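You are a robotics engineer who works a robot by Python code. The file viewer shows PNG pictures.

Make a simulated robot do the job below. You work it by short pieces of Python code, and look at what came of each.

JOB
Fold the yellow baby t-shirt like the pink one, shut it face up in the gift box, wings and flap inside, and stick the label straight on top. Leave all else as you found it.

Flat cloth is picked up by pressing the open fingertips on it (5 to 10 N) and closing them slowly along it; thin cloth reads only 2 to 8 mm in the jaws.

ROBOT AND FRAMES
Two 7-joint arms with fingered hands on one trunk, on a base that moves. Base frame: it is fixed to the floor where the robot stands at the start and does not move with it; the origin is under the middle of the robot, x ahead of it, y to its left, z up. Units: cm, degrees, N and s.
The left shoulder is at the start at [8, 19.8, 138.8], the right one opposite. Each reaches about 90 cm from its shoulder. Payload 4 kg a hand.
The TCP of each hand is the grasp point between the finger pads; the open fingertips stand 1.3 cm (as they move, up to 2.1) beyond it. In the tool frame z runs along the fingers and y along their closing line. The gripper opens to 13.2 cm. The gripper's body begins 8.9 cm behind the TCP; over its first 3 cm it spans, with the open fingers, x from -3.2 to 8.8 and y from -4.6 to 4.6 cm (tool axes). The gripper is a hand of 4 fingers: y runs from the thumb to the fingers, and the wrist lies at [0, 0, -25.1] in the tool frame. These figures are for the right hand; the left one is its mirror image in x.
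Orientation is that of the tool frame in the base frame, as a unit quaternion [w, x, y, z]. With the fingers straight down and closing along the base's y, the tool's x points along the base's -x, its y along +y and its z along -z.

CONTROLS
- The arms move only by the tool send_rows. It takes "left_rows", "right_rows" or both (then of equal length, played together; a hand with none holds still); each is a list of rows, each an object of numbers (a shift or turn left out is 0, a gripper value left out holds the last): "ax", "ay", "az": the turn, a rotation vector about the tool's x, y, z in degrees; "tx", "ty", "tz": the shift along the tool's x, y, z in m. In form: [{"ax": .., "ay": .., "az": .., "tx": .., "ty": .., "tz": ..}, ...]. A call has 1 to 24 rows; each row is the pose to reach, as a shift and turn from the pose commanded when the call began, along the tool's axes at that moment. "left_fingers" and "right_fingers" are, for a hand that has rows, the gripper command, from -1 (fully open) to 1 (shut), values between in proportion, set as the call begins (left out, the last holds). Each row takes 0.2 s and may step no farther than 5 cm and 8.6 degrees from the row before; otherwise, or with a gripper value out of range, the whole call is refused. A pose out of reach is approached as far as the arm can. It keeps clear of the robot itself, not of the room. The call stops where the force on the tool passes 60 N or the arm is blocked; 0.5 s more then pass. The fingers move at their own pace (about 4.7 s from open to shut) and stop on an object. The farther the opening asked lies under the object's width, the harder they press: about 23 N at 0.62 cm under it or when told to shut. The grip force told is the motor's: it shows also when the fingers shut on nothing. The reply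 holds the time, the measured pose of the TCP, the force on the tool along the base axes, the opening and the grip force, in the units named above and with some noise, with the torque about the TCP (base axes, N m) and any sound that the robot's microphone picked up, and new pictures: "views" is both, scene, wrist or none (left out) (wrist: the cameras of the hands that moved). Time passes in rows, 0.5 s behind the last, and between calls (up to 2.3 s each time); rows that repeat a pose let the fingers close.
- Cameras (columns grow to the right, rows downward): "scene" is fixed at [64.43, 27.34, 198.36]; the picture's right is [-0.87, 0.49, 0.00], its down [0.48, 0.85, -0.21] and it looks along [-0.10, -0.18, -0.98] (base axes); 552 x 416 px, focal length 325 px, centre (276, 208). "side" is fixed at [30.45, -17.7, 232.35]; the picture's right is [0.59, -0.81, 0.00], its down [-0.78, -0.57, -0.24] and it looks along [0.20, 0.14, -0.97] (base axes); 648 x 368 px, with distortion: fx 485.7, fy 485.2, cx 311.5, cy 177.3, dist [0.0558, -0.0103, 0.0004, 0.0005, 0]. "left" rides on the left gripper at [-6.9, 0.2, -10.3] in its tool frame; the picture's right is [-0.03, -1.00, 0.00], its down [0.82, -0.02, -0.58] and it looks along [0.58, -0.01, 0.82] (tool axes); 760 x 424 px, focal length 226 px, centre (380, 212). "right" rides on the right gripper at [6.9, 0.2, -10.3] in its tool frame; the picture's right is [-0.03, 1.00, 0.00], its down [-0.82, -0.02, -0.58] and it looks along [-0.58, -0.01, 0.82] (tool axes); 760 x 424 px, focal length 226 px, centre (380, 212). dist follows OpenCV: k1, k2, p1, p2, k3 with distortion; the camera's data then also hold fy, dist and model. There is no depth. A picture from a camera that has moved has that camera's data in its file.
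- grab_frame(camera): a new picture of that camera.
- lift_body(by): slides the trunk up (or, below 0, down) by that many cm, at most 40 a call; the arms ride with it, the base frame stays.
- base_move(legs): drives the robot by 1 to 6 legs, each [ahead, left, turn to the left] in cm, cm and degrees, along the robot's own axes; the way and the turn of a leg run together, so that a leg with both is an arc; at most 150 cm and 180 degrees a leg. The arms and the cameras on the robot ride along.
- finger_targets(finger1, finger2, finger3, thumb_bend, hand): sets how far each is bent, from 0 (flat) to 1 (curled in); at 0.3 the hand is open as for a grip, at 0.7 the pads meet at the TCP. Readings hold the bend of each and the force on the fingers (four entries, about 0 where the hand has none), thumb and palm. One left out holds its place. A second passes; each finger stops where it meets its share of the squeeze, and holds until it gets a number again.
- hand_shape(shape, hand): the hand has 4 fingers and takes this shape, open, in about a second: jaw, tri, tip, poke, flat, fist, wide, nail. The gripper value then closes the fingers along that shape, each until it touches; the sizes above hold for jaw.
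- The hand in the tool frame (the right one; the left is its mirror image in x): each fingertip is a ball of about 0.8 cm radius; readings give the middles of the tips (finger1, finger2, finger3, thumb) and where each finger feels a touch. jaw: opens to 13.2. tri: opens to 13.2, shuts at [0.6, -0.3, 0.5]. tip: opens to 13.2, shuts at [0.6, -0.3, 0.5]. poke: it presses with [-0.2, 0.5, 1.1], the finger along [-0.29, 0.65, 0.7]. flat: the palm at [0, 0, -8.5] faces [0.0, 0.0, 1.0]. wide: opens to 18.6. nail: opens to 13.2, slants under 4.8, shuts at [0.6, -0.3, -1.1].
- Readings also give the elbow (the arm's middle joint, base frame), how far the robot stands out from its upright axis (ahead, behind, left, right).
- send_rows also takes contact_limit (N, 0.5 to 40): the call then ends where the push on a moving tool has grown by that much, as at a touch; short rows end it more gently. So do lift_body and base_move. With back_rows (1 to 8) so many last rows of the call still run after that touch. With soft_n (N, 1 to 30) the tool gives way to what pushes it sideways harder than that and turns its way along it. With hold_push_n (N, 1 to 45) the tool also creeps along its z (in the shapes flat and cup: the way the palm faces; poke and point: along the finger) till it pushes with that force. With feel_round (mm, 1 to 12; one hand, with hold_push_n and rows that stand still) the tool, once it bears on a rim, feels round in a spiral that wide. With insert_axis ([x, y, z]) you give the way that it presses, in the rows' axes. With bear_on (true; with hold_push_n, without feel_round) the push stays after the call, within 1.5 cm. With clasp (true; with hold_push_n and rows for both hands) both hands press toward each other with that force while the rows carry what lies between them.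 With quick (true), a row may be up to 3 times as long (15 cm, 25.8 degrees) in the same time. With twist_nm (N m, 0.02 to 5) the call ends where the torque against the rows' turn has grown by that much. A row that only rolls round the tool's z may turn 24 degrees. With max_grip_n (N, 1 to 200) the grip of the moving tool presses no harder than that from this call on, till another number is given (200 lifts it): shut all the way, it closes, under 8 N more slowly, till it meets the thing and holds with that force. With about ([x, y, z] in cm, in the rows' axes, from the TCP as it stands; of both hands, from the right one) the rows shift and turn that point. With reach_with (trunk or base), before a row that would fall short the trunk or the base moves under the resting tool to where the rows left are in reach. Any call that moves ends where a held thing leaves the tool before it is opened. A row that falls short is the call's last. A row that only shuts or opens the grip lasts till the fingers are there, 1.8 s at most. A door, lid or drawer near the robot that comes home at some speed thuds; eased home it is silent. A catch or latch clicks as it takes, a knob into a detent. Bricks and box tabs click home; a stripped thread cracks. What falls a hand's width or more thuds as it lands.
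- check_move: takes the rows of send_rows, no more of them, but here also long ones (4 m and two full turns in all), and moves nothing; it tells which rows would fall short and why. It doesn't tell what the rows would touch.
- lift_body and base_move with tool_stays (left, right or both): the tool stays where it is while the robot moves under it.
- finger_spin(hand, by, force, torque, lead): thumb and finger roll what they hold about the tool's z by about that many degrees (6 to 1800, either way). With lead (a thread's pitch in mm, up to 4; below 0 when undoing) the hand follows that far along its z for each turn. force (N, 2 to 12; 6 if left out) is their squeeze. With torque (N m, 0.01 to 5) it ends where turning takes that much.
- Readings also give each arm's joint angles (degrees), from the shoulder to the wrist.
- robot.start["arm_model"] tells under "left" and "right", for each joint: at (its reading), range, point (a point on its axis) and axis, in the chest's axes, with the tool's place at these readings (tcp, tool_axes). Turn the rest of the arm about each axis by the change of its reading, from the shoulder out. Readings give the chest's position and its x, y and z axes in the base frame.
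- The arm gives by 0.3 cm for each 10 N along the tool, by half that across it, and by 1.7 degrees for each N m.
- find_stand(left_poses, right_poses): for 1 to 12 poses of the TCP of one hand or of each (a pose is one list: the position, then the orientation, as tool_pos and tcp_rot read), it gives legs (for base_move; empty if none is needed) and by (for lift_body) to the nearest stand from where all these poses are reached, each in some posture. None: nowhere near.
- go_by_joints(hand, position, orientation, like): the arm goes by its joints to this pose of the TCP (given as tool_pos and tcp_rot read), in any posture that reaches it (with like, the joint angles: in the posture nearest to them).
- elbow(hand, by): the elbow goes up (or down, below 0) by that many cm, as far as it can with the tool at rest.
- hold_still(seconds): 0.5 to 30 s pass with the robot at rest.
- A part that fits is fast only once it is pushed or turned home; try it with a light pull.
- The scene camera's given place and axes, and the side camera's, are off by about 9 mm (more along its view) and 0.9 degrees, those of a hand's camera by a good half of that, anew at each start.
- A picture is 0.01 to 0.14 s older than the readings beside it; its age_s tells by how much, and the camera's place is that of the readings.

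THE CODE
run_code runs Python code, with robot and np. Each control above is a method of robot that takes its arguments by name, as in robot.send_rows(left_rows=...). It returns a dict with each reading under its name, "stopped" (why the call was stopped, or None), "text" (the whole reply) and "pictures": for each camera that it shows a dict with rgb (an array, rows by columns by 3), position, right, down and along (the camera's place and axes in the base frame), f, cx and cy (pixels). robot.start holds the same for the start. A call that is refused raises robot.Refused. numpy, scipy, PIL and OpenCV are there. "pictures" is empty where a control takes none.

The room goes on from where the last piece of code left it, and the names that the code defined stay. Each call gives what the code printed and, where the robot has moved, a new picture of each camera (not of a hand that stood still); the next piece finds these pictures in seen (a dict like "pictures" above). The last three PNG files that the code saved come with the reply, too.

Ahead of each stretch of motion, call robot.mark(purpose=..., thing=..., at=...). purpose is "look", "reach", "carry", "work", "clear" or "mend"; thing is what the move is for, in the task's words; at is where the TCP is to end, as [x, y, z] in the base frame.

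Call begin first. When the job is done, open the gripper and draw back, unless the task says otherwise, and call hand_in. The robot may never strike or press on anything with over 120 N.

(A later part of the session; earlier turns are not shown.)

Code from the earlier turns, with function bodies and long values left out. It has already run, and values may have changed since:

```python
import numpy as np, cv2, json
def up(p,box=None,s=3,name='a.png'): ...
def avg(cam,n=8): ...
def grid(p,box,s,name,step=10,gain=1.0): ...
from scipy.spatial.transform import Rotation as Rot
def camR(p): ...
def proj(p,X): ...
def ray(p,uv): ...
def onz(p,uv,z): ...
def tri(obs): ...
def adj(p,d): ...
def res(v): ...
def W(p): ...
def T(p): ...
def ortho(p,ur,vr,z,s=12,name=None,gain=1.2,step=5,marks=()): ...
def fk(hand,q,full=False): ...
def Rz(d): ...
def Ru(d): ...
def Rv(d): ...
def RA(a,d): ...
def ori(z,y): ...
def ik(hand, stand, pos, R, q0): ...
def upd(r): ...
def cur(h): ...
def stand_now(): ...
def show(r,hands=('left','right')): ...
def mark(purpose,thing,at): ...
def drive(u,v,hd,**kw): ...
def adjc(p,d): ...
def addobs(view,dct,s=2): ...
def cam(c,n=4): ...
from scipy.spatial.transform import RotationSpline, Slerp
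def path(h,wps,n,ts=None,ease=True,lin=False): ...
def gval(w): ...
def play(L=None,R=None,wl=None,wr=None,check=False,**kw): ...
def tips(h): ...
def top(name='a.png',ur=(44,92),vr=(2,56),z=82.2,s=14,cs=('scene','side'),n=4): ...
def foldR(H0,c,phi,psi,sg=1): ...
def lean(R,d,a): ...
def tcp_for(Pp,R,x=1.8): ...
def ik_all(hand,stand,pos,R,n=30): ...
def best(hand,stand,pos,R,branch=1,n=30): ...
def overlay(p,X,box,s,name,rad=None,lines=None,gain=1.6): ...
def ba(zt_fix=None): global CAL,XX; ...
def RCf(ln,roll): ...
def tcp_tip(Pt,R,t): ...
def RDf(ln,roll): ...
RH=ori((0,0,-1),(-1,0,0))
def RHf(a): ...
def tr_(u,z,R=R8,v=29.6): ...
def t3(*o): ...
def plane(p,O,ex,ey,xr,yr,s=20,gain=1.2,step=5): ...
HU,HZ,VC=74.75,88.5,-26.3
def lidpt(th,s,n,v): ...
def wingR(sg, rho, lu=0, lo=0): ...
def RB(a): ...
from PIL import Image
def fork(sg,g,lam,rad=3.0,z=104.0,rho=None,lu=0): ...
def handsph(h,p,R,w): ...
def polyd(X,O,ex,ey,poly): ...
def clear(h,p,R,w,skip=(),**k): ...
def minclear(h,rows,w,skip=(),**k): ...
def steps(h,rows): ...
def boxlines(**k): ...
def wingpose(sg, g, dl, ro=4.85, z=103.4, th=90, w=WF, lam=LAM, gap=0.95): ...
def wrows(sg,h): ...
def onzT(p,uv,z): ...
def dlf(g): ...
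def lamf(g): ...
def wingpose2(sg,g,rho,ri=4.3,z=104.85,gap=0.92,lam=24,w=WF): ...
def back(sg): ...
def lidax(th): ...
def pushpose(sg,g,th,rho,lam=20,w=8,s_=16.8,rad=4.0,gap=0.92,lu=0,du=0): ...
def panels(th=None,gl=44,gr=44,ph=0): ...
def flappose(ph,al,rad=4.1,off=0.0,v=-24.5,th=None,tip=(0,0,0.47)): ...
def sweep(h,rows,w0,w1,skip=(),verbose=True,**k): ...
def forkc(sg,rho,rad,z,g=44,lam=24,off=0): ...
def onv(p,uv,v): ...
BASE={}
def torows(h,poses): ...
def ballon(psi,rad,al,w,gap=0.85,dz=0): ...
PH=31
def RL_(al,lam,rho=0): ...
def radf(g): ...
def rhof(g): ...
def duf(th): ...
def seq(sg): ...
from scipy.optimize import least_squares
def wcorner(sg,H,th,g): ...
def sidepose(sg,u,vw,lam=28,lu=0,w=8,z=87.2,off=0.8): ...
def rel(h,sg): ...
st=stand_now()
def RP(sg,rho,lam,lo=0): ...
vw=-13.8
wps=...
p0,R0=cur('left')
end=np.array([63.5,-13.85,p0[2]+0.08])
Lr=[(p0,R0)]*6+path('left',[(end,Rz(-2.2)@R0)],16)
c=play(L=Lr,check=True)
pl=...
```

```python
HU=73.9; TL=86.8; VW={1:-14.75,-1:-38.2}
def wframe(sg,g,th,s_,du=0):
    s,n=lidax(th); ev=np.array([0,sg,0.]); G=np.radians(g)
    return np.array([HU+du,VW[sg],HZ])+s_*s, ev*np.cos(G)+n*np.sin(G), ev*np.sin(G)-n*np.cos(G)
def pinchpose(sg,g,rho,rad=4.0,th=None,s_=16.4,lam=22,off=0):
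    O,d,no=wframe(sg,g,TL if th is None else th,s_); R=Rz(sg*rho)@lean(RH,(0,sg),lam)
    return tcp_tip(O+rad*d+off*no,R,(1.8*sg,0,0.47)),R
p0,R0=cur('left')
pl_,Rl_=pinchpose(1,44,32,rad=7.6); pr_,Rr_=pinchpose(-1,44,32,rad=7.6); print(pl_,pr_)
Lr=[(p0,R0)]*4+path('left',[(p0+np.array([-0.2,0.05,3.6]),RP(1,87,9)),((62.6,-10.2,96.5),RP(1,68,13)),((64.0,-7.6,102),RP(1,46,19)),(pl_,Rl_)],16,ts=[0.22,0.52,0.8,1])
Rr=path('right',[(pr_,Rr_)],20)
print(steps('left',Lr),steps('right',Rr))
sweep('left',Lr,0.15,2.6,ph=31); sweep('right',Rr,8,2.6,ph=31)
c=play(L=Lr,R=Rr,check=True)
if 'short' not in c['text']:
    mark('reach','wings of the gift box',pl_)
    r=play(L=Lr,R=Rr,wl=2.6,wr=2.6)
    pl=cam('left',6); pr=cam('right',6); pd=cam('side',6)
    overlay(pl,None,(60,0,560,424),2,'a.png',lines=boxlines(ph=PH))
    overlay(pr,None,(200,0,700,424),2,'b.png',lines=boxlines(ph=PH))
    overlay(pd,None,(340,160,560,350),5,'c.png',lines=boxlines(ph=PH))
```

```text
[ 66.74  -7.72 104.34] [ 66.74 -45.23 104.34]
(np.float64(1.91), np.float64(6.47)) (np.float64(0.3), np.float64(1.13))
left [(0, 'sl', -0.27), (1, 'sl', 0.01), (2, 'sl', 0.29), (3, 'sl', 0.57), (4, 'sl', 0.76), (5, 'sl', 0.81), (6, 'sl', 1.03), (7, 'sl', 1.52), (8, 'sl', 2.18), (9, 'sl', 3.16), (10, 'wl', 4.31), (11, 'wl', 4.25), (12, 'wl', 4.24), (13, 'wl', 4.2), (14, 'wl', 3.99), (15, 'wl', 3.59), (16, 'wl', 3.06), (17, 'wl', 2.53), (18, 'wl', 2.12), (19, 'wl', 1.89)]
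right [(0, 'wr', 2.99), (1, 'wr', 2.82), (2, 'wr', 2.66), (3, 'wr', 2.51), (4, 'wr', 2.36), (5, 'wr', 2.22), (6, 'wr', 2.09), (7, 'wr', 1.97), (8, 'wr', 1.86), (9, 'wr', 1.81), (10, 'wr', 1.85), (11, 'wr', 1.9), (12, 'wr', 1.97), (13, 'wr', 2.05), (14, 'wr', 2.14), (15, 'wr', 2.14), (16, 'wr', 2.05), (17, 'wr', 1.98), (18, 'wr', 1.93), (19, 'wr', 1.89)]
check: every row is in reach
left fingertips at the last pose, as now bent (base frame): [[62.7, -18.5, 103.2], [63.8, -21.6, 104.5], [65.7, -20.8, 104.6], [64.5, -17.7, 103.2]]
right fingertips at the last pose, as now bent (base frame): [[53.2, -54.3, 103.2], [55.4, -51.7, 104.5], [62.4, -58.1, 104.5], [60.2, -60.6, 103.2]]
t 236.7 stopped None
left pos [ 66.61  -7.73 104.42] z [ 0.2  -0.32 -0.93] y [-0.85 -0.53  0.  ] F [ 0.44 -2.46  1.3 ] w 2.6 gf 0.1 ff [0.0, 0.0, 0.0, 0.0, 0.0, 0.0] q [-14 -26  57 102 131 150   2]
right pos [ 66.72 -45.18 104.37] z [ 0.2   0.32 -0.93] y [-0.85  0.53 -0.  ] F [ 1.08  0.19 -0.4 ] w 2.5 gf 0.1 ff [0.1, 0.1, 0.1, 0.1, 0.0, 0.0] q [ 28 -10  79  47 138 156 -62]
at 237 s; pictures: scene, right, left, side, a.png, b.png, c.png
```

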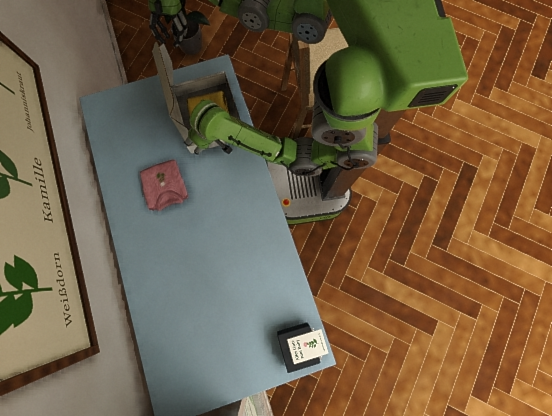

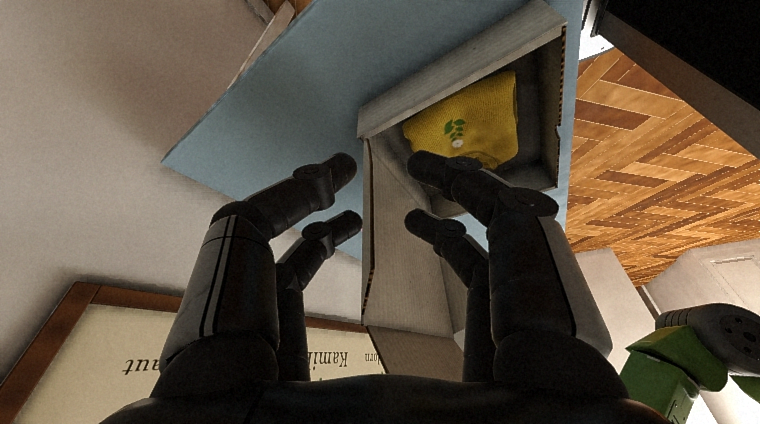

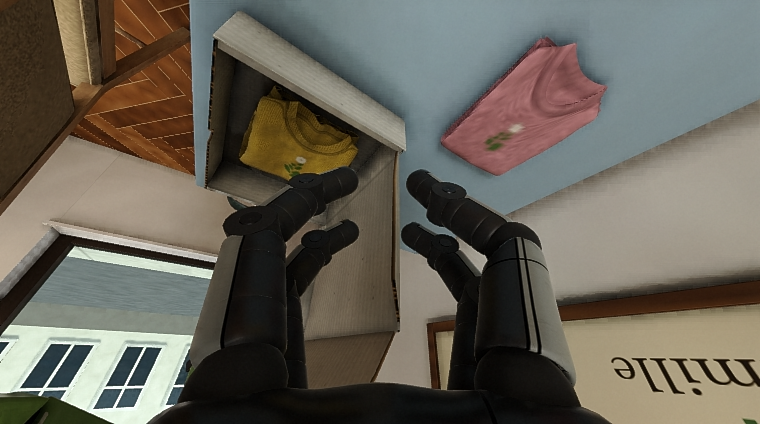

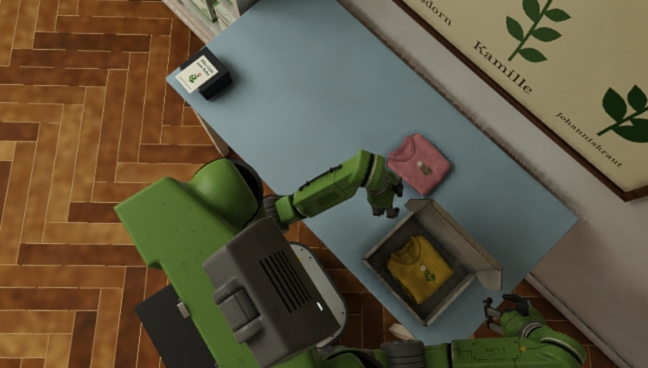

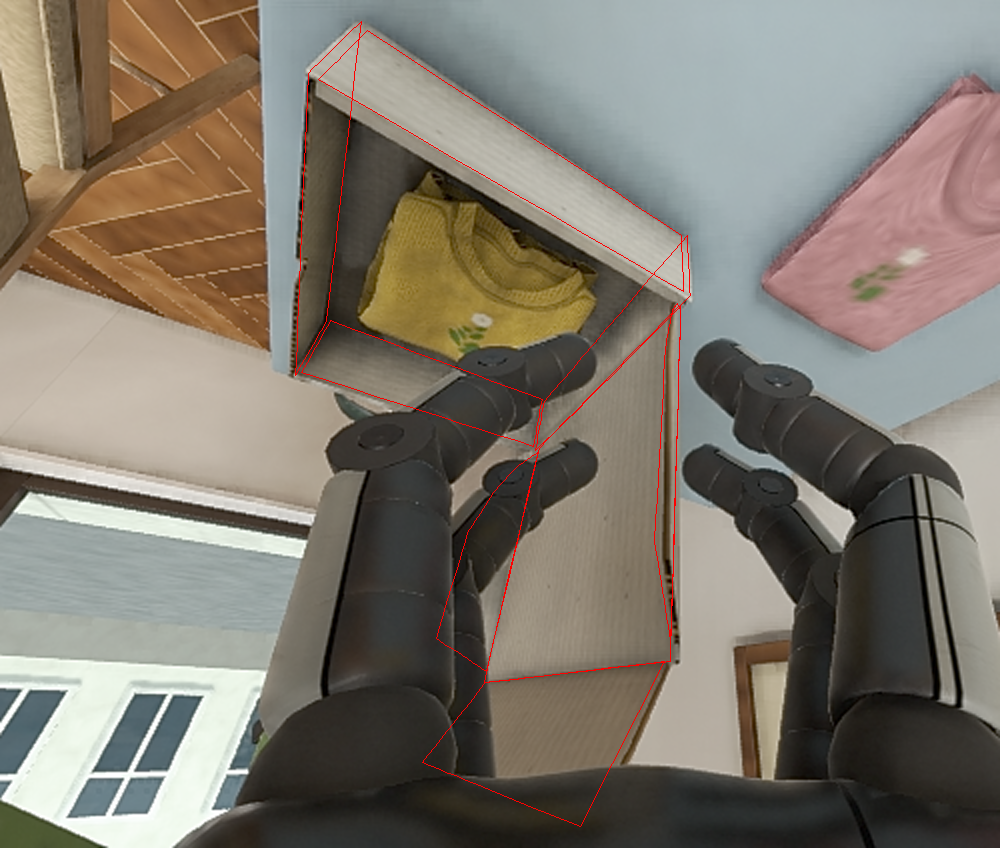

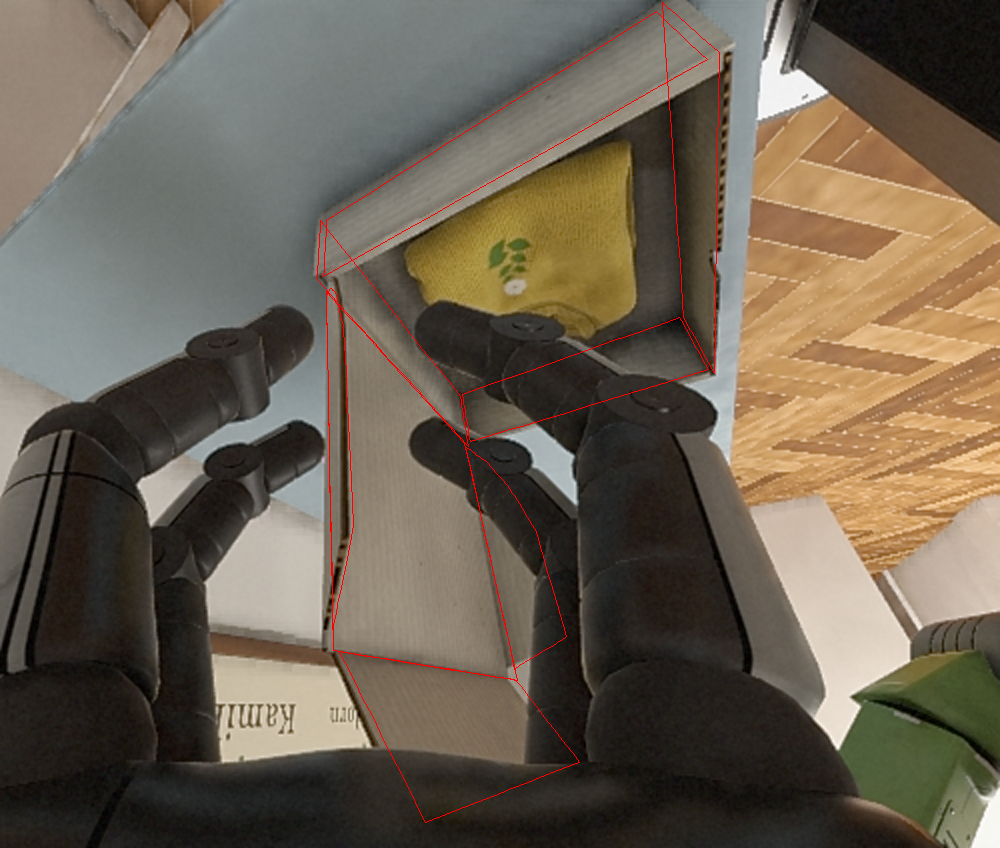

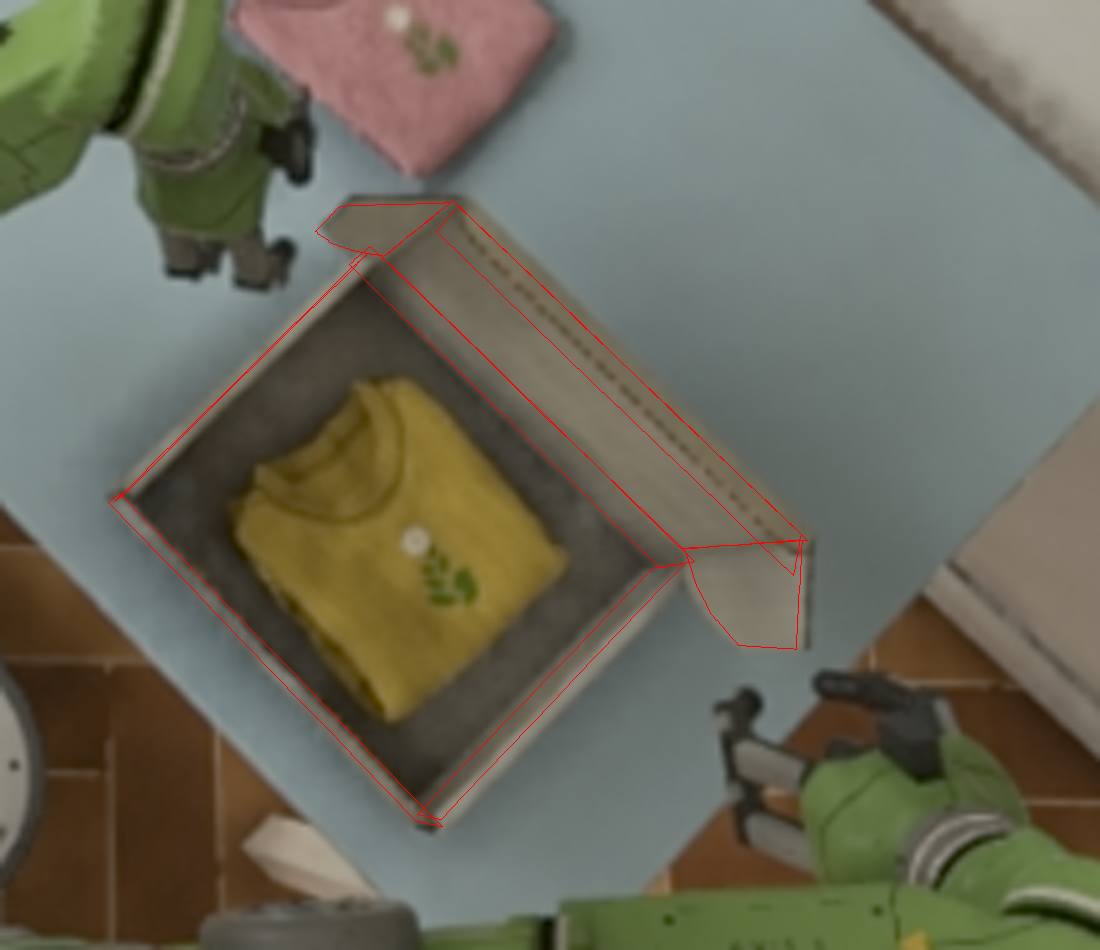

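```python
def bpt(x,name,sg):
    H,vc,yaw,th,gl,gr=x[:6]; s,n=lidax(th); ev=np.array([0,sg,0.]); g=np.radians(gl if sg>0 else gr)
    q={'top':21*s+11.72*ev,'wing':x[6]*s+11.72*ev+5.25*(ev*np.cos(g)+n*np.sin(g)),'fr':np.array([-21.4,0,0])+12.95*ev,'rr':np.array([0.1,0,0])+12.95*ev}[name]
    return np.array([H,vc,HZ])+Rz(yaw)@q
obs=[(pl,'top',1,(399,331)),(pl,'wing',1,(394,281)),(pl,'top',-1,(303.5,340.5)),(pl,'fr',1,(214,35)),(pl,'rr',1,(406,149)),
     (pr,'top',-1,(363,325)),(pr,'wing',-1,(372.5,270.5)),(pr,'top',1,(456,339.5)),(pr,'fr',-1,(567.5,22.5)),(pr,'rr',-1,(357,136))]
def res(x): return np.concatenate([proj(p,W(bpt(x,nm,sg)[None]))[0]-np.array(uv) for p,nm,sg,uv in obs]+[[(x[6]-18.1)*3]])
f=least_squares(res,[73.9,-26.47,0,87,43,43,18.1]); print(np.round(f.x,2)); print(np.round(f.fun,1))
print(t3((pl,np.array([399,331.])),(pr,np.array([456,339.5]))),t3((pl,np.array([303.5,340.5])),(pr,np.array([363,325.]))))
```

```text
[ 73.85 -26.76  -1.    87.92  42.52  42.27  18.54]
[-0.4  0.7 -0.   0.3 -1.   1.1 -0.2 -1.4  0.6  0.5  0.   0.3  0.  -0.5 -1.5  0.9 -0.9 -1.  -0.   1.2  1.3]
(array([ 73.13, -14.77, 109.41]), [np.float64(0.7), np.float64(0.4)]) (array([ 72.98, -38.33, 109.39]), [np.float64(0.4), np.float64(0.8)])
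at 237 s; pictures: none, as the robot has not moved
```

```python
HU=73.85; TL=87.9; VW={1:-14.87,-1:-38.33}
Lr=path('left',[pinchpose(1,42.4,32,s_=16.6)],7); Rr=path('right',[pinchpose(-1,42.4,32,s_=16.6)],7)
sweep('left',Lr,2.6,1.7,ph=26,gl=42.4); sweep('right',Rr,2.5,1.7,ph=26,gr=42.4)
c=play(L=Lr,R=Rr,check=True); assert 'short' not in c['text']
mark('reach','wings of the gift box',Lr[-1][0])
r=play(L=Lr,R=Rr,wl=1.7,wr=1.7)
gs=[42.4]*4+[44,48,54,60,66,72,77,80]
def sq(sg): return [pinchpose(sg,g,32+(g-42.4)*0.2,s_=16.6) for g in gs]
Lr=sq(1); Rr=sq(-1)
c=play(L=Lr,R=Rr,check=True); assert 'short' not in c['text']
mark('work','wings of the gift box',Lr[-1][0])
r=play(L=Lr,R=Rr,wl=0,wr=0,max_grip_n=8); BASE['left']=Lr[-1]; BASE['right']=Rr[-1]
print([l for l in r['text'].split('\n') if 'touch' in l or 'tips' in l or 'bend' in l]); print(Lr[-1][0],Rr[-1][0]); print(tips('left'),tips('right'))
pl=cam('left',4); pr=cam('right',4); pd=cam('side',4)
bl=boxlines(ph=26,gl=78,gr=78)
overlay(pl,None,(60,0,560,424),2,'a.png',lines=bl)
overlay(pr,None,(200,0,700,424),2,'b.png',lines=bl)
overlay(pd,None,(340,160,560,350),5,'c.png',lines=bl)
```

```text
left [(0, 'wl', 1.51), (1, 'wl', 1.03), (2, 'wl', 0.66), (3, 'wl', 0.53), (4, 'wl', 0.6), (5, 'wl', 0.66), (6, 'wl', 0.7)]
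right [(0, 'wr', 1.2), (1, 'wr', 0.79), (2, 'wr', 0.51), (3, 'wr', 0.47), (4, 'wr', 0.57), (5, 'wr', 0.65), (6, 'wr', 0.7)]
check: every row is in reach
left fingertips at the last pose, as now bent (base frame): [[64.2, -21.9, 103.5], [65.4, -25.0, 104.9], [69.3, -23.4, 105.0], [68.1, -20.3, 103.6]]
right fingertips at the last pose, as now bent (base frame): [[58.4, -54.2, 103.6], [60.6, -51.7, 105.0], [63.6, -54.5, 105.0], [61.5, -57.0, 103.6]]
t 238.5 stopped None
left pos [ 69.6  -10.31 104.7 ] z [ 0.2  -0.32 -0.93] y [-0.85 -0.53 -0.  ] F [-0.29 -1.78  1.9 ] w 1.6 gf 0.1 ff [0.1, 0.1, 0.1, 0.0, 0.1, 0.0] q [-16 -17  55  95 132 148   5]
right pos [ 69.62 -42.82 104.75] z [ 0.2   0.33 -0.92] y [-0.85  0.53  0.01] F [ 0.55 -0.81 -0.9 ] w 1.75 gf 0.1 ff [0.0, 0.0, 0.0, 0.0, 0.0, 0.0] q [ 23  -6  74  48 140 154 -56]
check: every row is in reach
left fingertips at the last pose, as now bent (base frame): [[62.7, -24.1, 103.6], [64.3, -27.0, 105.0], [67.2, -25.5, 104.9], [65.5, -22.6, 103.6]]
right fingertips at the last pose, as now bent (base frame): [[57.7, -51.7, 103.5], [60.2, -49.5, 104.9], [62.3, -52.0, 104.9], [59.8, -54.2, 103.5]]
t 241.4 stopped None
left pos [ 68.11 -12.61 104.76] z [ 0.24 -0.28 -0.93] y [-0.77 -0.64 -0.01] F [-0.04  4.77  2.4 ] w 0.0 gf 3.1 ff [0.0, 4.9, 10.4, 0.1, 0.0, 0.0] q [-23 -17  52  98 127 147  17]
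right pos [ 68.11 -40.69 104.76] z [ 0.25  0.28 -0.93] y [-0.77  0.64 -0.01] F [ 0.5  -7.84  1.  ] w 0.03 gf 3.6 ff [0.1, 4.3, 10.0, 0.0, 0.0, 0.0] q [ 22 -15  75  61 139 153 -45]
['left_bend: [0.71, 0.7, 0.69, 0.7]', 'left_fingertips: [[-1.79, 0.59, 0.47], [1.87, 0.81, 0.55], [1.83, -1.02, 0.53], [-1.81, -0.78, 0.5]]', 'left_touch: [-, [1.45, 0.32, 0.43], [2.25, -0.62, 1.05], -]', 'right_bend: [0.71, 0.7, 0.69, 0.7]', 'right_fingertips: [[1.85, 0.58, 0.38], [-1.79, 0.76, 0.53], [-1.81, -0.99, 0.64], [1.72, -0.64, 0.46]]', 'right_touch: [-, [-1.48, 0.32, 0.46], [-2.2, -0.58, 0.87], -]']
[ 68.13 -12.75 104.71] [ 68.13 -40.45 104.71]
[[ 66.71 -11.83 103.65]
 [ 68.72 -14.62 104.94]
 [ 70.1  -13.42 104.95]
 [ 67.76 -10.96 103.63]] [[ 66.66 -41.54 103.72]
 [ 68.72 -38.78 104.92]
 [ 70.1  -39.85 104.85]
 [ 67.7  -42.2  103.7 ]]
at 241 s; pictures: scene, right, left, side, a.png, b.png, c.png
```

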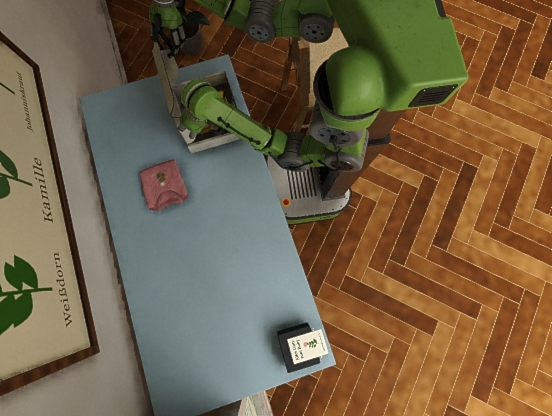

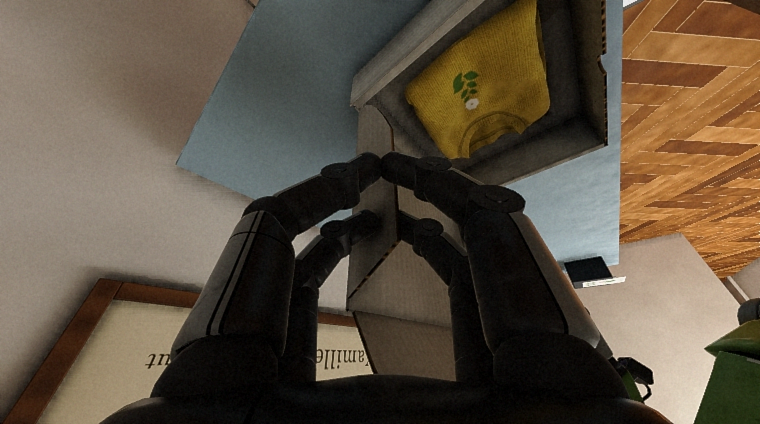

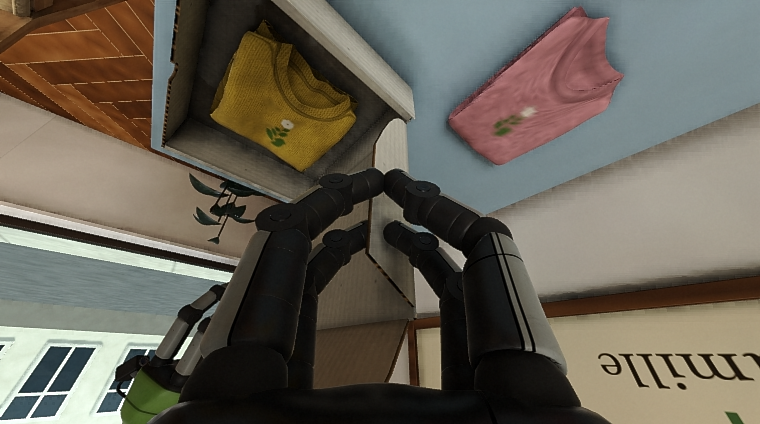

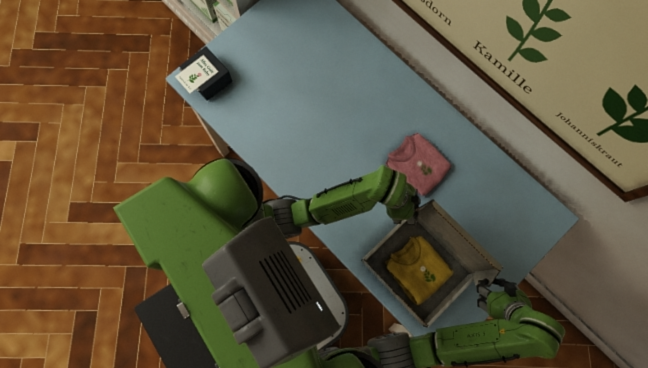

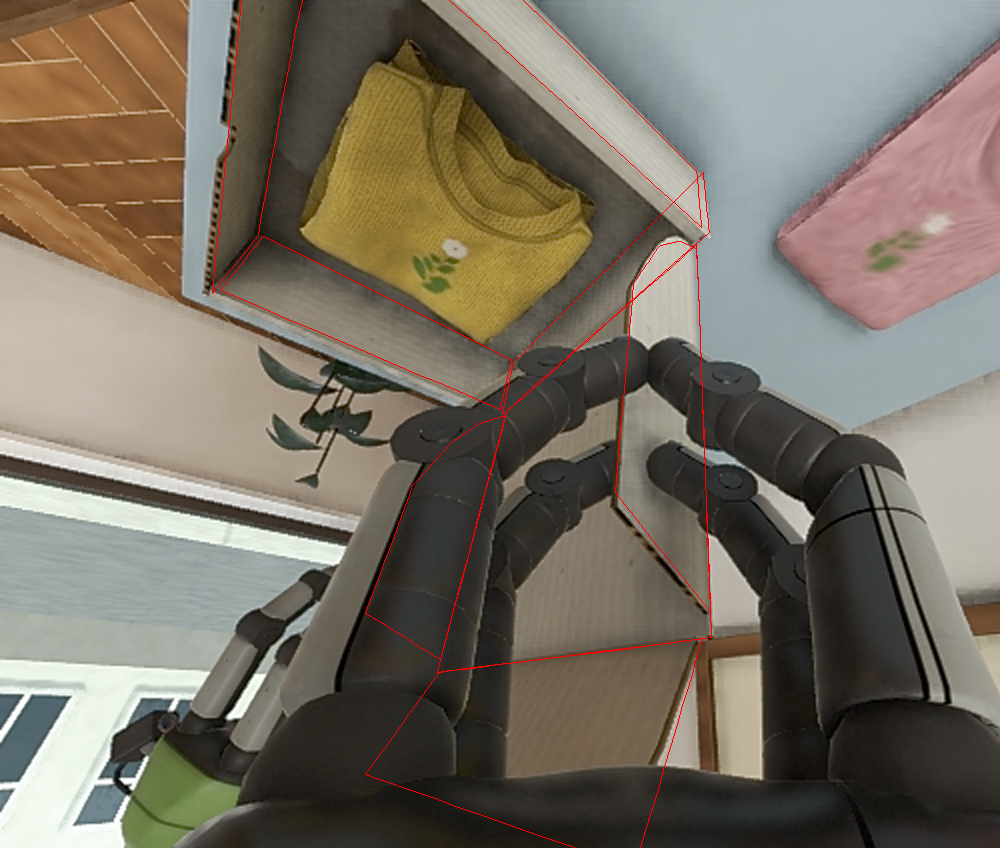

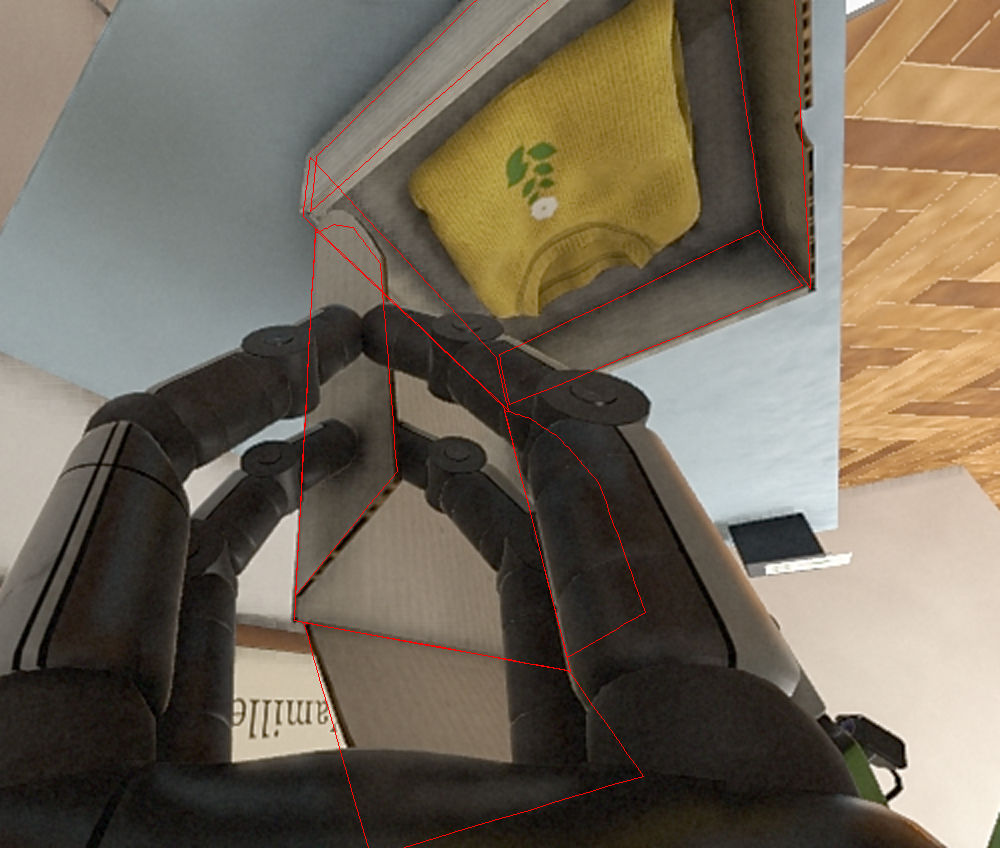

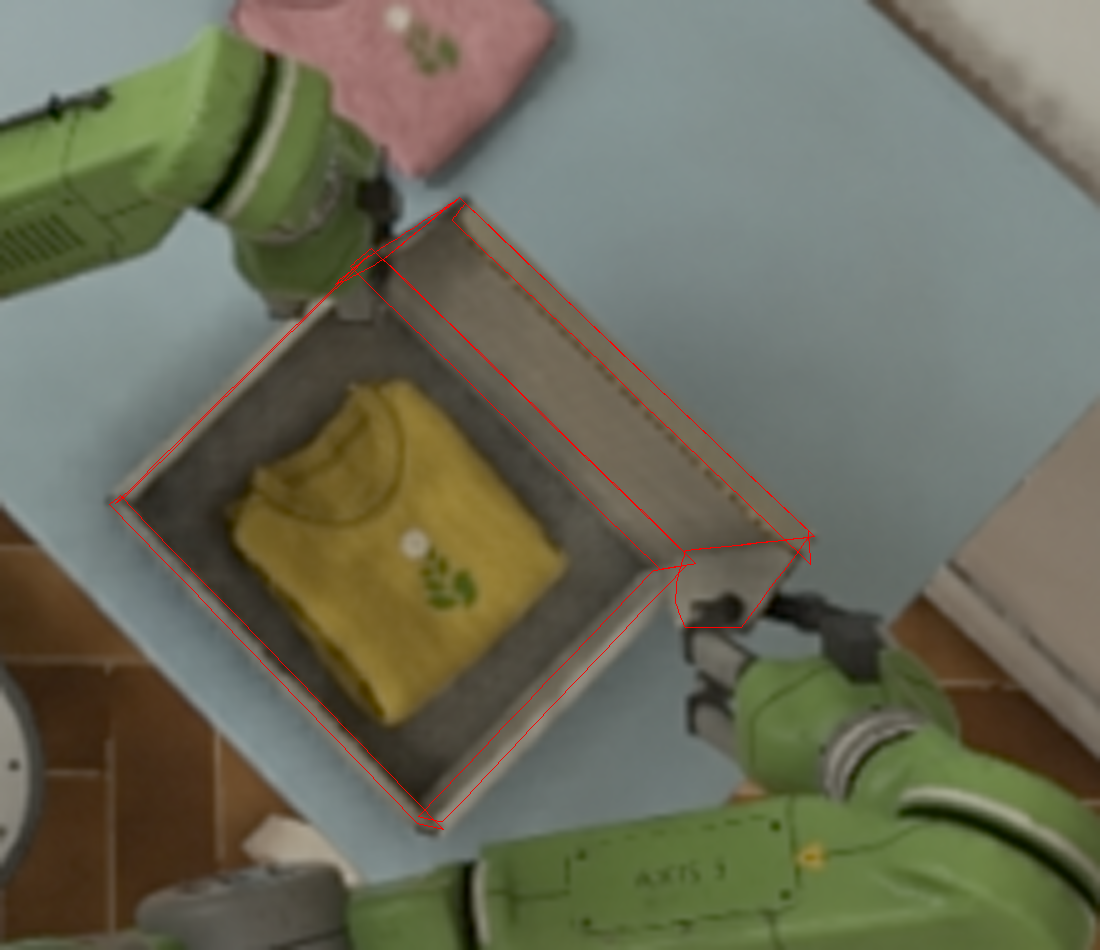

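```python
def pinchsw(sg,g,rho,th,al=0,rad=3.92):
    O,d,no=wframe(sg,g,th,16.6); R=lean(Rz(sg*rho)@lean(RH,(0,sg),22),(-1,0),al)
    return tcp_tip(O+rad*d,R,(1.8*sg,0,0.47)),R
prm=[(84,41.5,TL,0),(89,44,87.6,0),(93,46,86.8,0.3),(96,48,85,1),(96,48,82,2),(96,48,78.5,3),(96,48,75,4),(96,48,71.5,5),(96,48,68.5,6),(96,48,66.3,6.6),(96,48,65,7)]
Lr=[pinchsw(1,*a) for a in prm]; Rr=[pinchsw(-1,*a) for a in prm]
for (p,R),a in zip(Lr,prm):
    o=clear('left',p,R,0.1,th=a[2],gl=a[0],ph=26); print(a,o['flap'],o['lid'])
print(best('left',st,*Lr[-1]),best('right',st,*Rr[-1]))
c=play(L=Lr,R=Rr,check=True)
if 'short' not in c['text']:
    mark('work','lid of the gift box',Lr[-1][0])
    r=play(L=Lr,R=Rr); BASE['left']=Lr[-1]; BASE['right']=Rr[-1]
    print([l for l in r['text'].split('\n') if 'touch' in l or 'tips' in l or 'bend' in l]); print(Lr[-1][0],Rr[-1][0]); print(tips('left'),tips('right'))
    pl=cam('left',4); pr=cam('right',4); pd=cam('side',4)
    bl=boxlines(th=65,ph=26,gl=93,gr=93)
    overlay(pl,None,(60,0,560,424),2,'a.png',lines=bl)
    overlay(pr,None,(200,0,700,424),2,'b.png',lines=bl)
    overlay(pd,None,(340,160,560,350),5,'c.png',lines=bl)
```

```text
(84, 41.5, 87.9, 0) (3.54, ('palm', 2, 0)) (2.36, ('fin', 1, -1))
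(89, 44, 87.6, 0) (3.29, ('palm', 2, 0)) (2.29, ('fin', 1, -1))
(93, 46, 86.8, 0.3) (3.06, ('palm', 2, 0)) (2.22, ('fin', 1, -1))
(96, 48, 85, 1) (2.79, ('palm', 2, 0)) (2.16, ('fin', 1, -1))
(96, 48, 82, 2) (2.52, ('palm', 2, 0)) (2.12, ('fin', 1, -1))
(96, 48, 78.5, 3) (2.2, ('palm', 2, 0)) (2.07, ('fin', 1, -1))
(96, 48, 75, 4) (1.9, ('palm', 2, 0)) (2.03, ('fin', 1, -1))
(96, 48, 71.5, 5) (1.64, ('palm', 2, 0)) (1.98, ('fin', 1, -1))
(96, 48, 68.5, 6) (1.45, ('palm', 2, 0)) (1.95, ('fin', 1, -1))
(96, 48, 66.3, 6.6) (1.33, ('palm', 2, 0)) (1.93, ('fin', 1, -1))
(96, 48, 65, 7) (1.27, ('palm', 2, 0)) (1.91, ('fin', 1, -1))
(35, array([-39, -28,  45, 112, 127, 127,  48]), array([ 35.,  12., 108.]), array([ 52.,  -8., 124.])) (16, array([ 28, -25,  53,  97, 148, 148, -37]), array([ 31., -29., 109.]), array([ 52., -45., 124.]))
check: every row is in reach
left fingertips at the last pose, as now bent (base frame): [[57.3, -24.0, 100.2], [58.9, -26.8, 101.8], [60.4, -25.7, 101.9], [58.3, -23.2, 100.3]]
right fingertips at the last pose, as now bent (base frame): [[52.6, -49.9, 100.2], [55.2, -47.9, 101.7], [56.1, -49.4, 101.8], [53.3, -51.0, 100.2]]
t 244.1 stopped None
left pos [ 61.94 -13.91 101.68] z [ 0.4  -0.25 -0.88] y [-0.66 -0.74 -0.08] F [0.21 2.78 4.  ] w 0.03 gf 3.0 ff [0.0, 4.2, 9.7, 0.0, 0.0, 0.1] q [-39 -25  41 115 125 130  46]
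right pos [ 61.9  -39.32 101.71] z [ 0.4   0.24 -0.88] y [-0.65  0.75 -0.09] F [ 1.35 -6.36  4.8 ] w 0.05 gf 3.0 ff [0.0, 4.2, 9.8, 0.1, 0.0, 0.1] q [ 28 -34  66  89 154 139 -32]
['left_bend: [0.71, 0.69, 0.68, 0.7]', 'left_fingertips: [[-1.79, 0.59, 0.47], [1.8, 0.85, 0.63], [1.84, -1.1, 0.59], [-1.81, -0.78, 0.5]]', 'left_touch: [-, [1.51, 0.5, 0.38], [2.32, -0.81, 1.23], -]', 'right_bend: [0.71, 0.7, 0.67, 0.7]', 'right_fingertips: [[1.85, 0.58, 0.38], [-1.82, 0.86, 0.41], [-1.78, -1.19, 0.64], [1.72, -0.64, 0.46]]', 'right_touch: [-, [-1.44, 0.37, 0.39], [-2.35, -1.12, 1.25], -]']
[ 61.97 -14.05 101.49] [ 61.97 -39.15 101.49]
[[ 60.6  -13.36 100.39]
 [ 62.77 -15.81 101.88]
 [ 64.08 -14.38 102.1 ]
 [ 61.5  -12.34 100.47]] [[ 60.49 -39.93 100.47]
 [ 62.67 -37.46 102.1 ]
 [ 64.08 -38.96 102.07]
 [ 61.4  -40.75 100.57]]
at 244 s; pictures: scene, right, left, side, a.png, b.png, c.png
```

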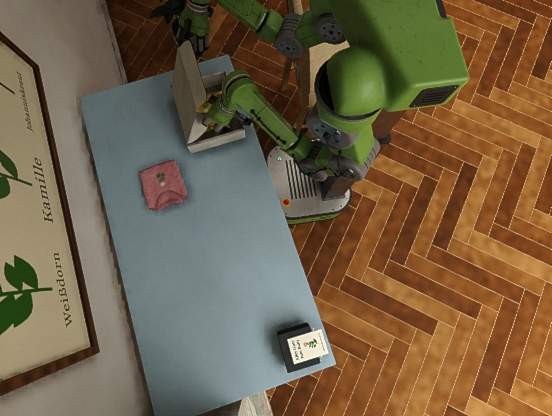

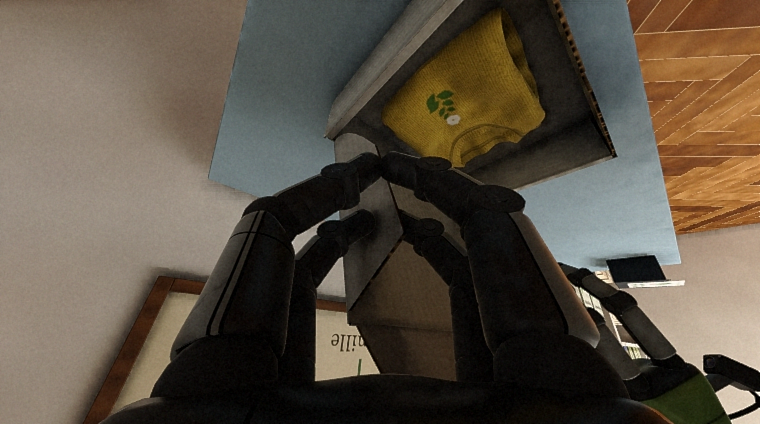

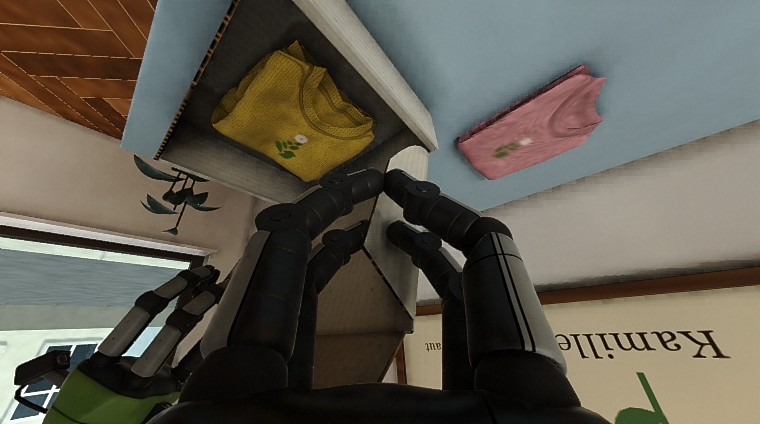

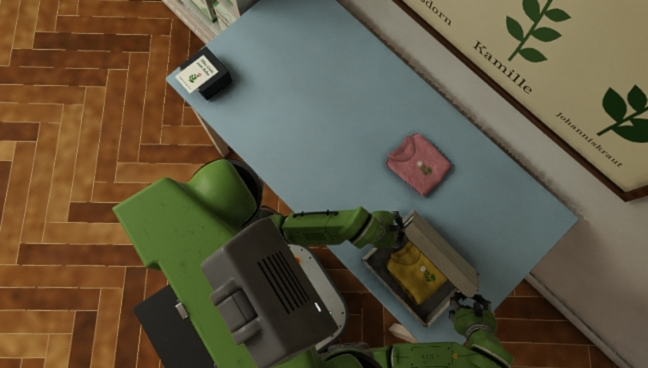

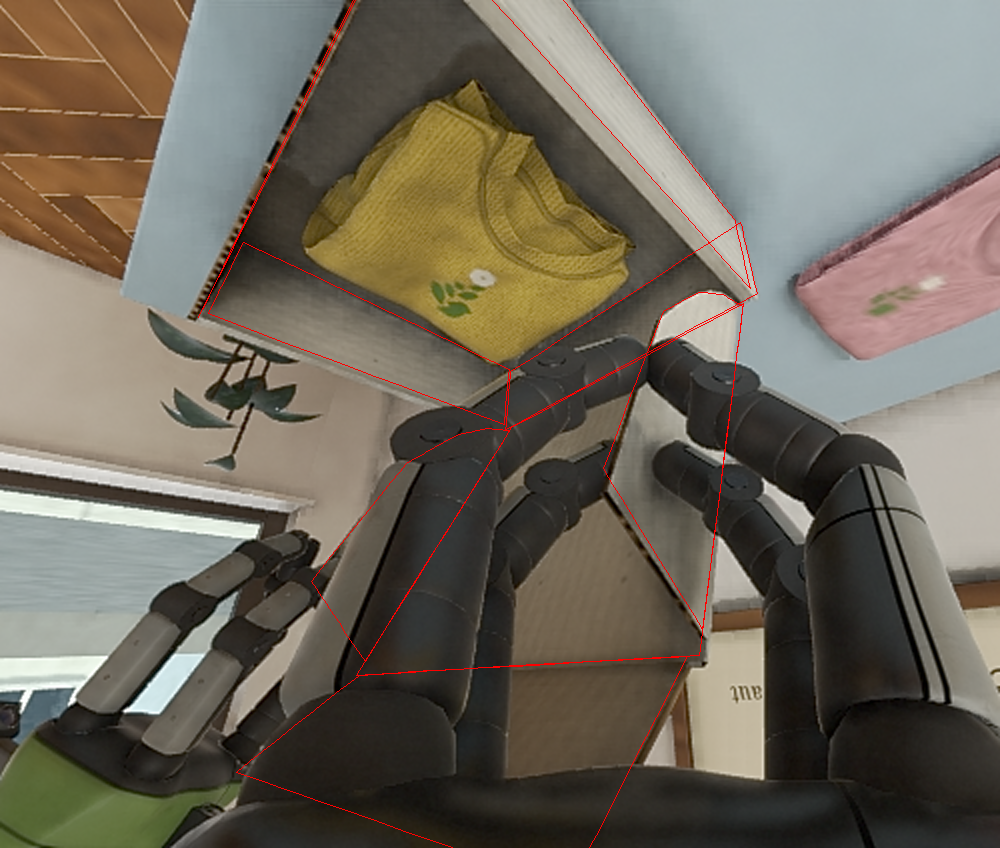

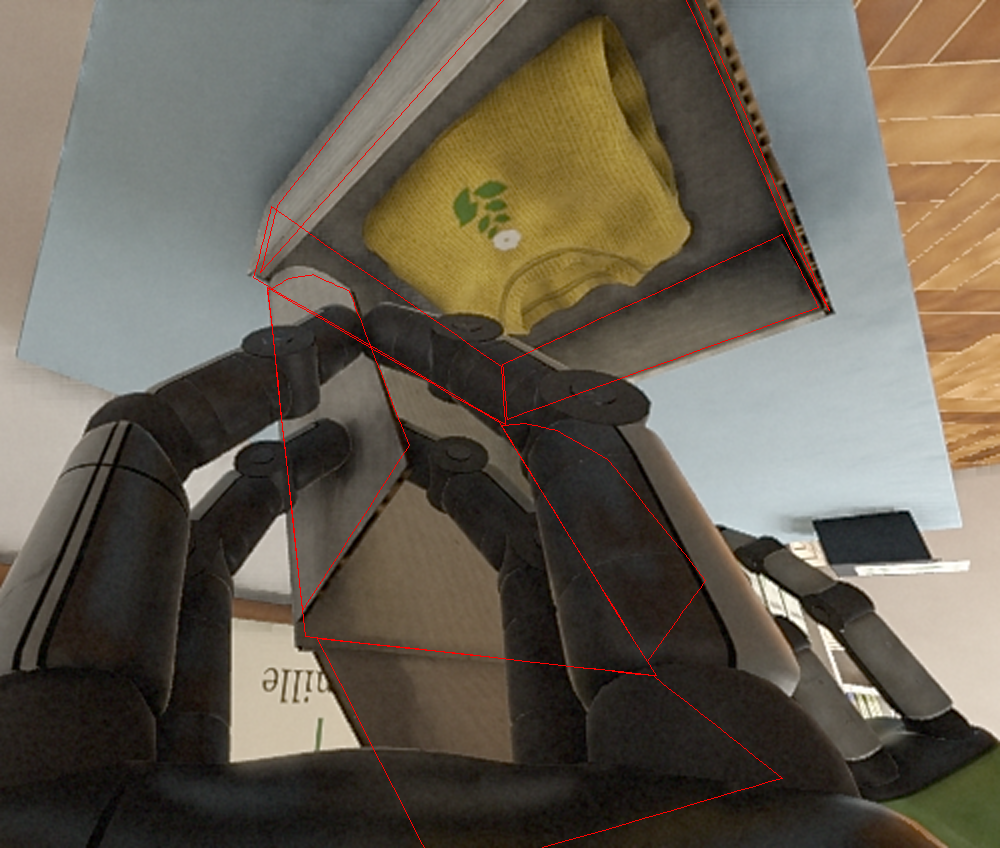

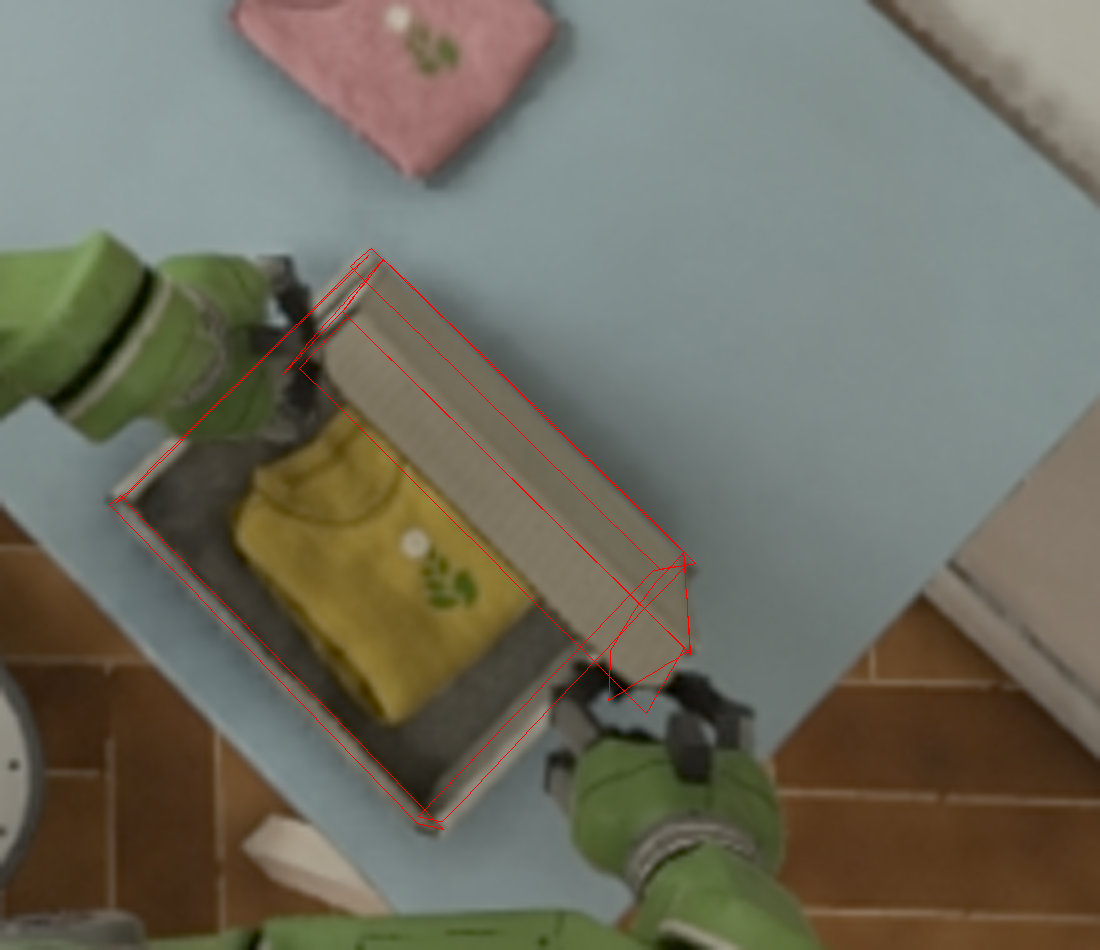

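```python
def rollrows(h,sg,b0,Rstart,th0,prm,tipt,r=0.8,lat=None):
    # b0: commanded centre of the pushing ball; keeps rolling contact on the wing
    s,n=lidax(th0); H=np.array([HU,0,HZ]); q=np.array([(b0-H)@s,(b0-H)@n]); Rp=Rstart; thp=th0; no=np.array([0,sg,0.]); rows=[]; Q=[]
    for th,R in prm:
        dR=Rot.from_matrix(R@Rp.T).as_rotvec(); dv=np.cross(dR,r*no); s,n=lidax((th+thp)/2); q=q+np.array([dv@s,dv@n])
        s,n=lidax(th); b=H+q[0]*s+q[1]*n; b[1]=b0[1] if lat is None else lat
        rows.append((tcp_tip(b,R,tipt),R)); Rp=R; thp=th; Q.append(q.copy())
    return rows,Q
def handsph2(h,p,R,ys):
    # ys: dict (inner?,front?) -> |y| of the tip
    S=[];lab=[]; sgx=1 if h=='left' else -1
    for inner in(1,0):
        for sy in(1,-1):
            y=ys[(inner,sy)]; w=2*(y-0.8); x=1.8*sgx*(1 if inner else -1)
            a=np.array([x,sy*y,0.47]); b=np.array([x,sy*(4.7+0.21*w),-4.0]); c=np.array([x,sy*3.7,-9.0])
            for t in np.linspace(0,1,7): S.append([*(a+(b-a)*t),0.8+min(0.25,0.8*t)]); lab.append(('tip' if t==0 else 'fin',inner,sy))
            for t in np.linspace(0.2,1,5): S.append([*(b+(c-b)*t),1.05]); lab.append(('prox',inner,sy))
    for z in(-10.4,-13,-16,-19,-22):
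        for x in(-2,0,2):
            for y in(-3.1,0,3.1): S.append([x,y,z,1.5]); lab.append(('palm',x,y))
    S=np.array(S); return p+S[:,:3]@R.T,S[:,3],lab
def clear2(h,p,R,ys,**k):
    X,rad,lab=handsph2(h,p,R,ys); out={}
    for nm,(O,ex,ey,poly,t) in panels(**k).items():
        d=polyd(X,O,ex,ey,poly)-rad-t
        if nm[0]=='w': d[[i for i,l in enumerate(lab) if l==('tip',1,-1)]]=9
        i=d.argmin(); out[nm]=(round(float(d[i]),2),lab[i])
    return out
YS={(1,1):3.7,(1,-1):1.0,(0,1):0.7,(0,-1):0.8}
def Rend(sg,rho=12,lam=24,al=0): return lean(Rz(sg*rho)@lean(RH,(0,sg),lam),(-1,0),al)
for h,sg in(('left',1),('right',-1)):
    p,R=BASE[h]; tipt=np.array([1.8*sg,-1.0,0.58]); b0=p+R@tipt; Re=Rend(sg,12,23,-3); SL=Slerp([0,1],Rot.from_matrix([R,Re]))
    ths=[64.5,63,61,58.5,56,53,50,47,44,41,38,35,32,29,27,26]
    prm=[(t,SL(min(1,(i+1)/8)).as_matrix()) for i,t in enumerate(ths)]
    rows,Q=rollrows(h,sg,b0,R,65,prm,tipt)
    for i in(0,2,4,7,10,15):
        o=clear2(h,*rows[i],YS,th=ths[i],gl=94,gr=94,ph=26); k='wl' if sg>0 else 'wr'
        print(h,ths[i],np.round(Q[i],2),np.round(rows[i][0],1),o[k],o['flap'],o['lid'][0],o['sl' if sg>0 else 'sr'][0],best(h,st,*rows[i])[:2])
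```

```text
left 64.5 [16.26  3.21] [ 62.  -13.9 101.4] (0.11, ('fin', 1, -1)) (1.45, ('palm', 2, 0)) 1.56 10.9 (34, array([-36, -28,  45, 112, 130, 128,  42]))
left 61 [16.2   3.09] [ 61.4 -13.6 100.9] (0.06, ('fin', 1, -1)) (1.07, ('palm', 2, 3.1)) 1.2 10.46 (29, array([-31, -23,  37, 117, 134, 135,  27]))
left 56 [16.14  2.99] [ 60.6 -13.3 100. ] (-0.02, ('fin', 1, -1)) (0.76, ('prox', 1, 1)) 0.84 9.71 (25, array([-28, -23,  37, 115, 139, 138,  16]))
left 47 [16.02  2.84] [ 59.5 -12.9  98.2] (-0.16, ('fin', 1, -1)) (0.99, ('prox', 1, 1)) 0.35 8.13 (21, array([-23, -22,  37, 111, 143, 143,  -1]))
left 38 [16.02  2.84] [ 58.1 -12.9  96. ] (-0.16, ('fin', 1, -1)) (0.46, ('prox', 1, 1)) 0.35 6.08 (21, array([-25, -11,  12, 126, 142, 143,   0]))
left 26 [16.02  2.84] [ 56.8 -12.9  92.9] (-0.16, ('fin', 1, -1)) (-0.17, ('fin', 1, 1)) 0.38 3.24 (15, array([-26,  -9,  -1, 130, 149, 132,   7]))
right 64.5 [16.26  3.21] [ 62.  -39.3 101.4] (0.11, ('fin', 1, -1)) (1.45, ('palm', -2, 0)) 1.56 10.9 (15, array([ 28, -28,  62,  89, 147, 149, -43]))
right 61 [16.2   3.09] [ 61.4 -39.6 100.9] (0.06, ('fin', 1, -1)) (1.07, ('palm', -2, 3.1)) 1.2 10.46 (16, array([ 28, -34,  78,  70, 148, 147, -53]))
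right 56 [16.14  2.99] [ 60.6 -39.9 100. ] (-0.02, ('fin', 1, -1)) (0.76, ('prox', 1, 1)) 0.84 9.71 (12, array([ 28, -32,  82,  61, 142, 152, -66]))
right 47 [16.02  2.84] [ 59.5 -40.3  98.2] (-0.16, ('fin', 1, -1)) (0.99, ('prox', 1, 1)) 0.35 8.13 (7, array([ 27, -28,  87,  47, 133, 157, -85]))
right 38 [16.02  2.84] [ 58.1 -40.3  96. ] (-0.16, ('fin', 1, -1)) (0.46, ('prox', 1, 1)) 0.35 6.08 (10, array([ 28, -30,  82,  52, 135, 154, -84]))
right 26 [16.02  2.84] [ 56.8 -40.3  92.9] (-0.16, ('fin', 1, -1)) (-0.17, ('fin', 1, 1)) 0.38 3.24 (17, array([ 29, -32,  78,  54, 140, 147, -81]))
at 244 s; pictures: none, as the robot has not moved
```

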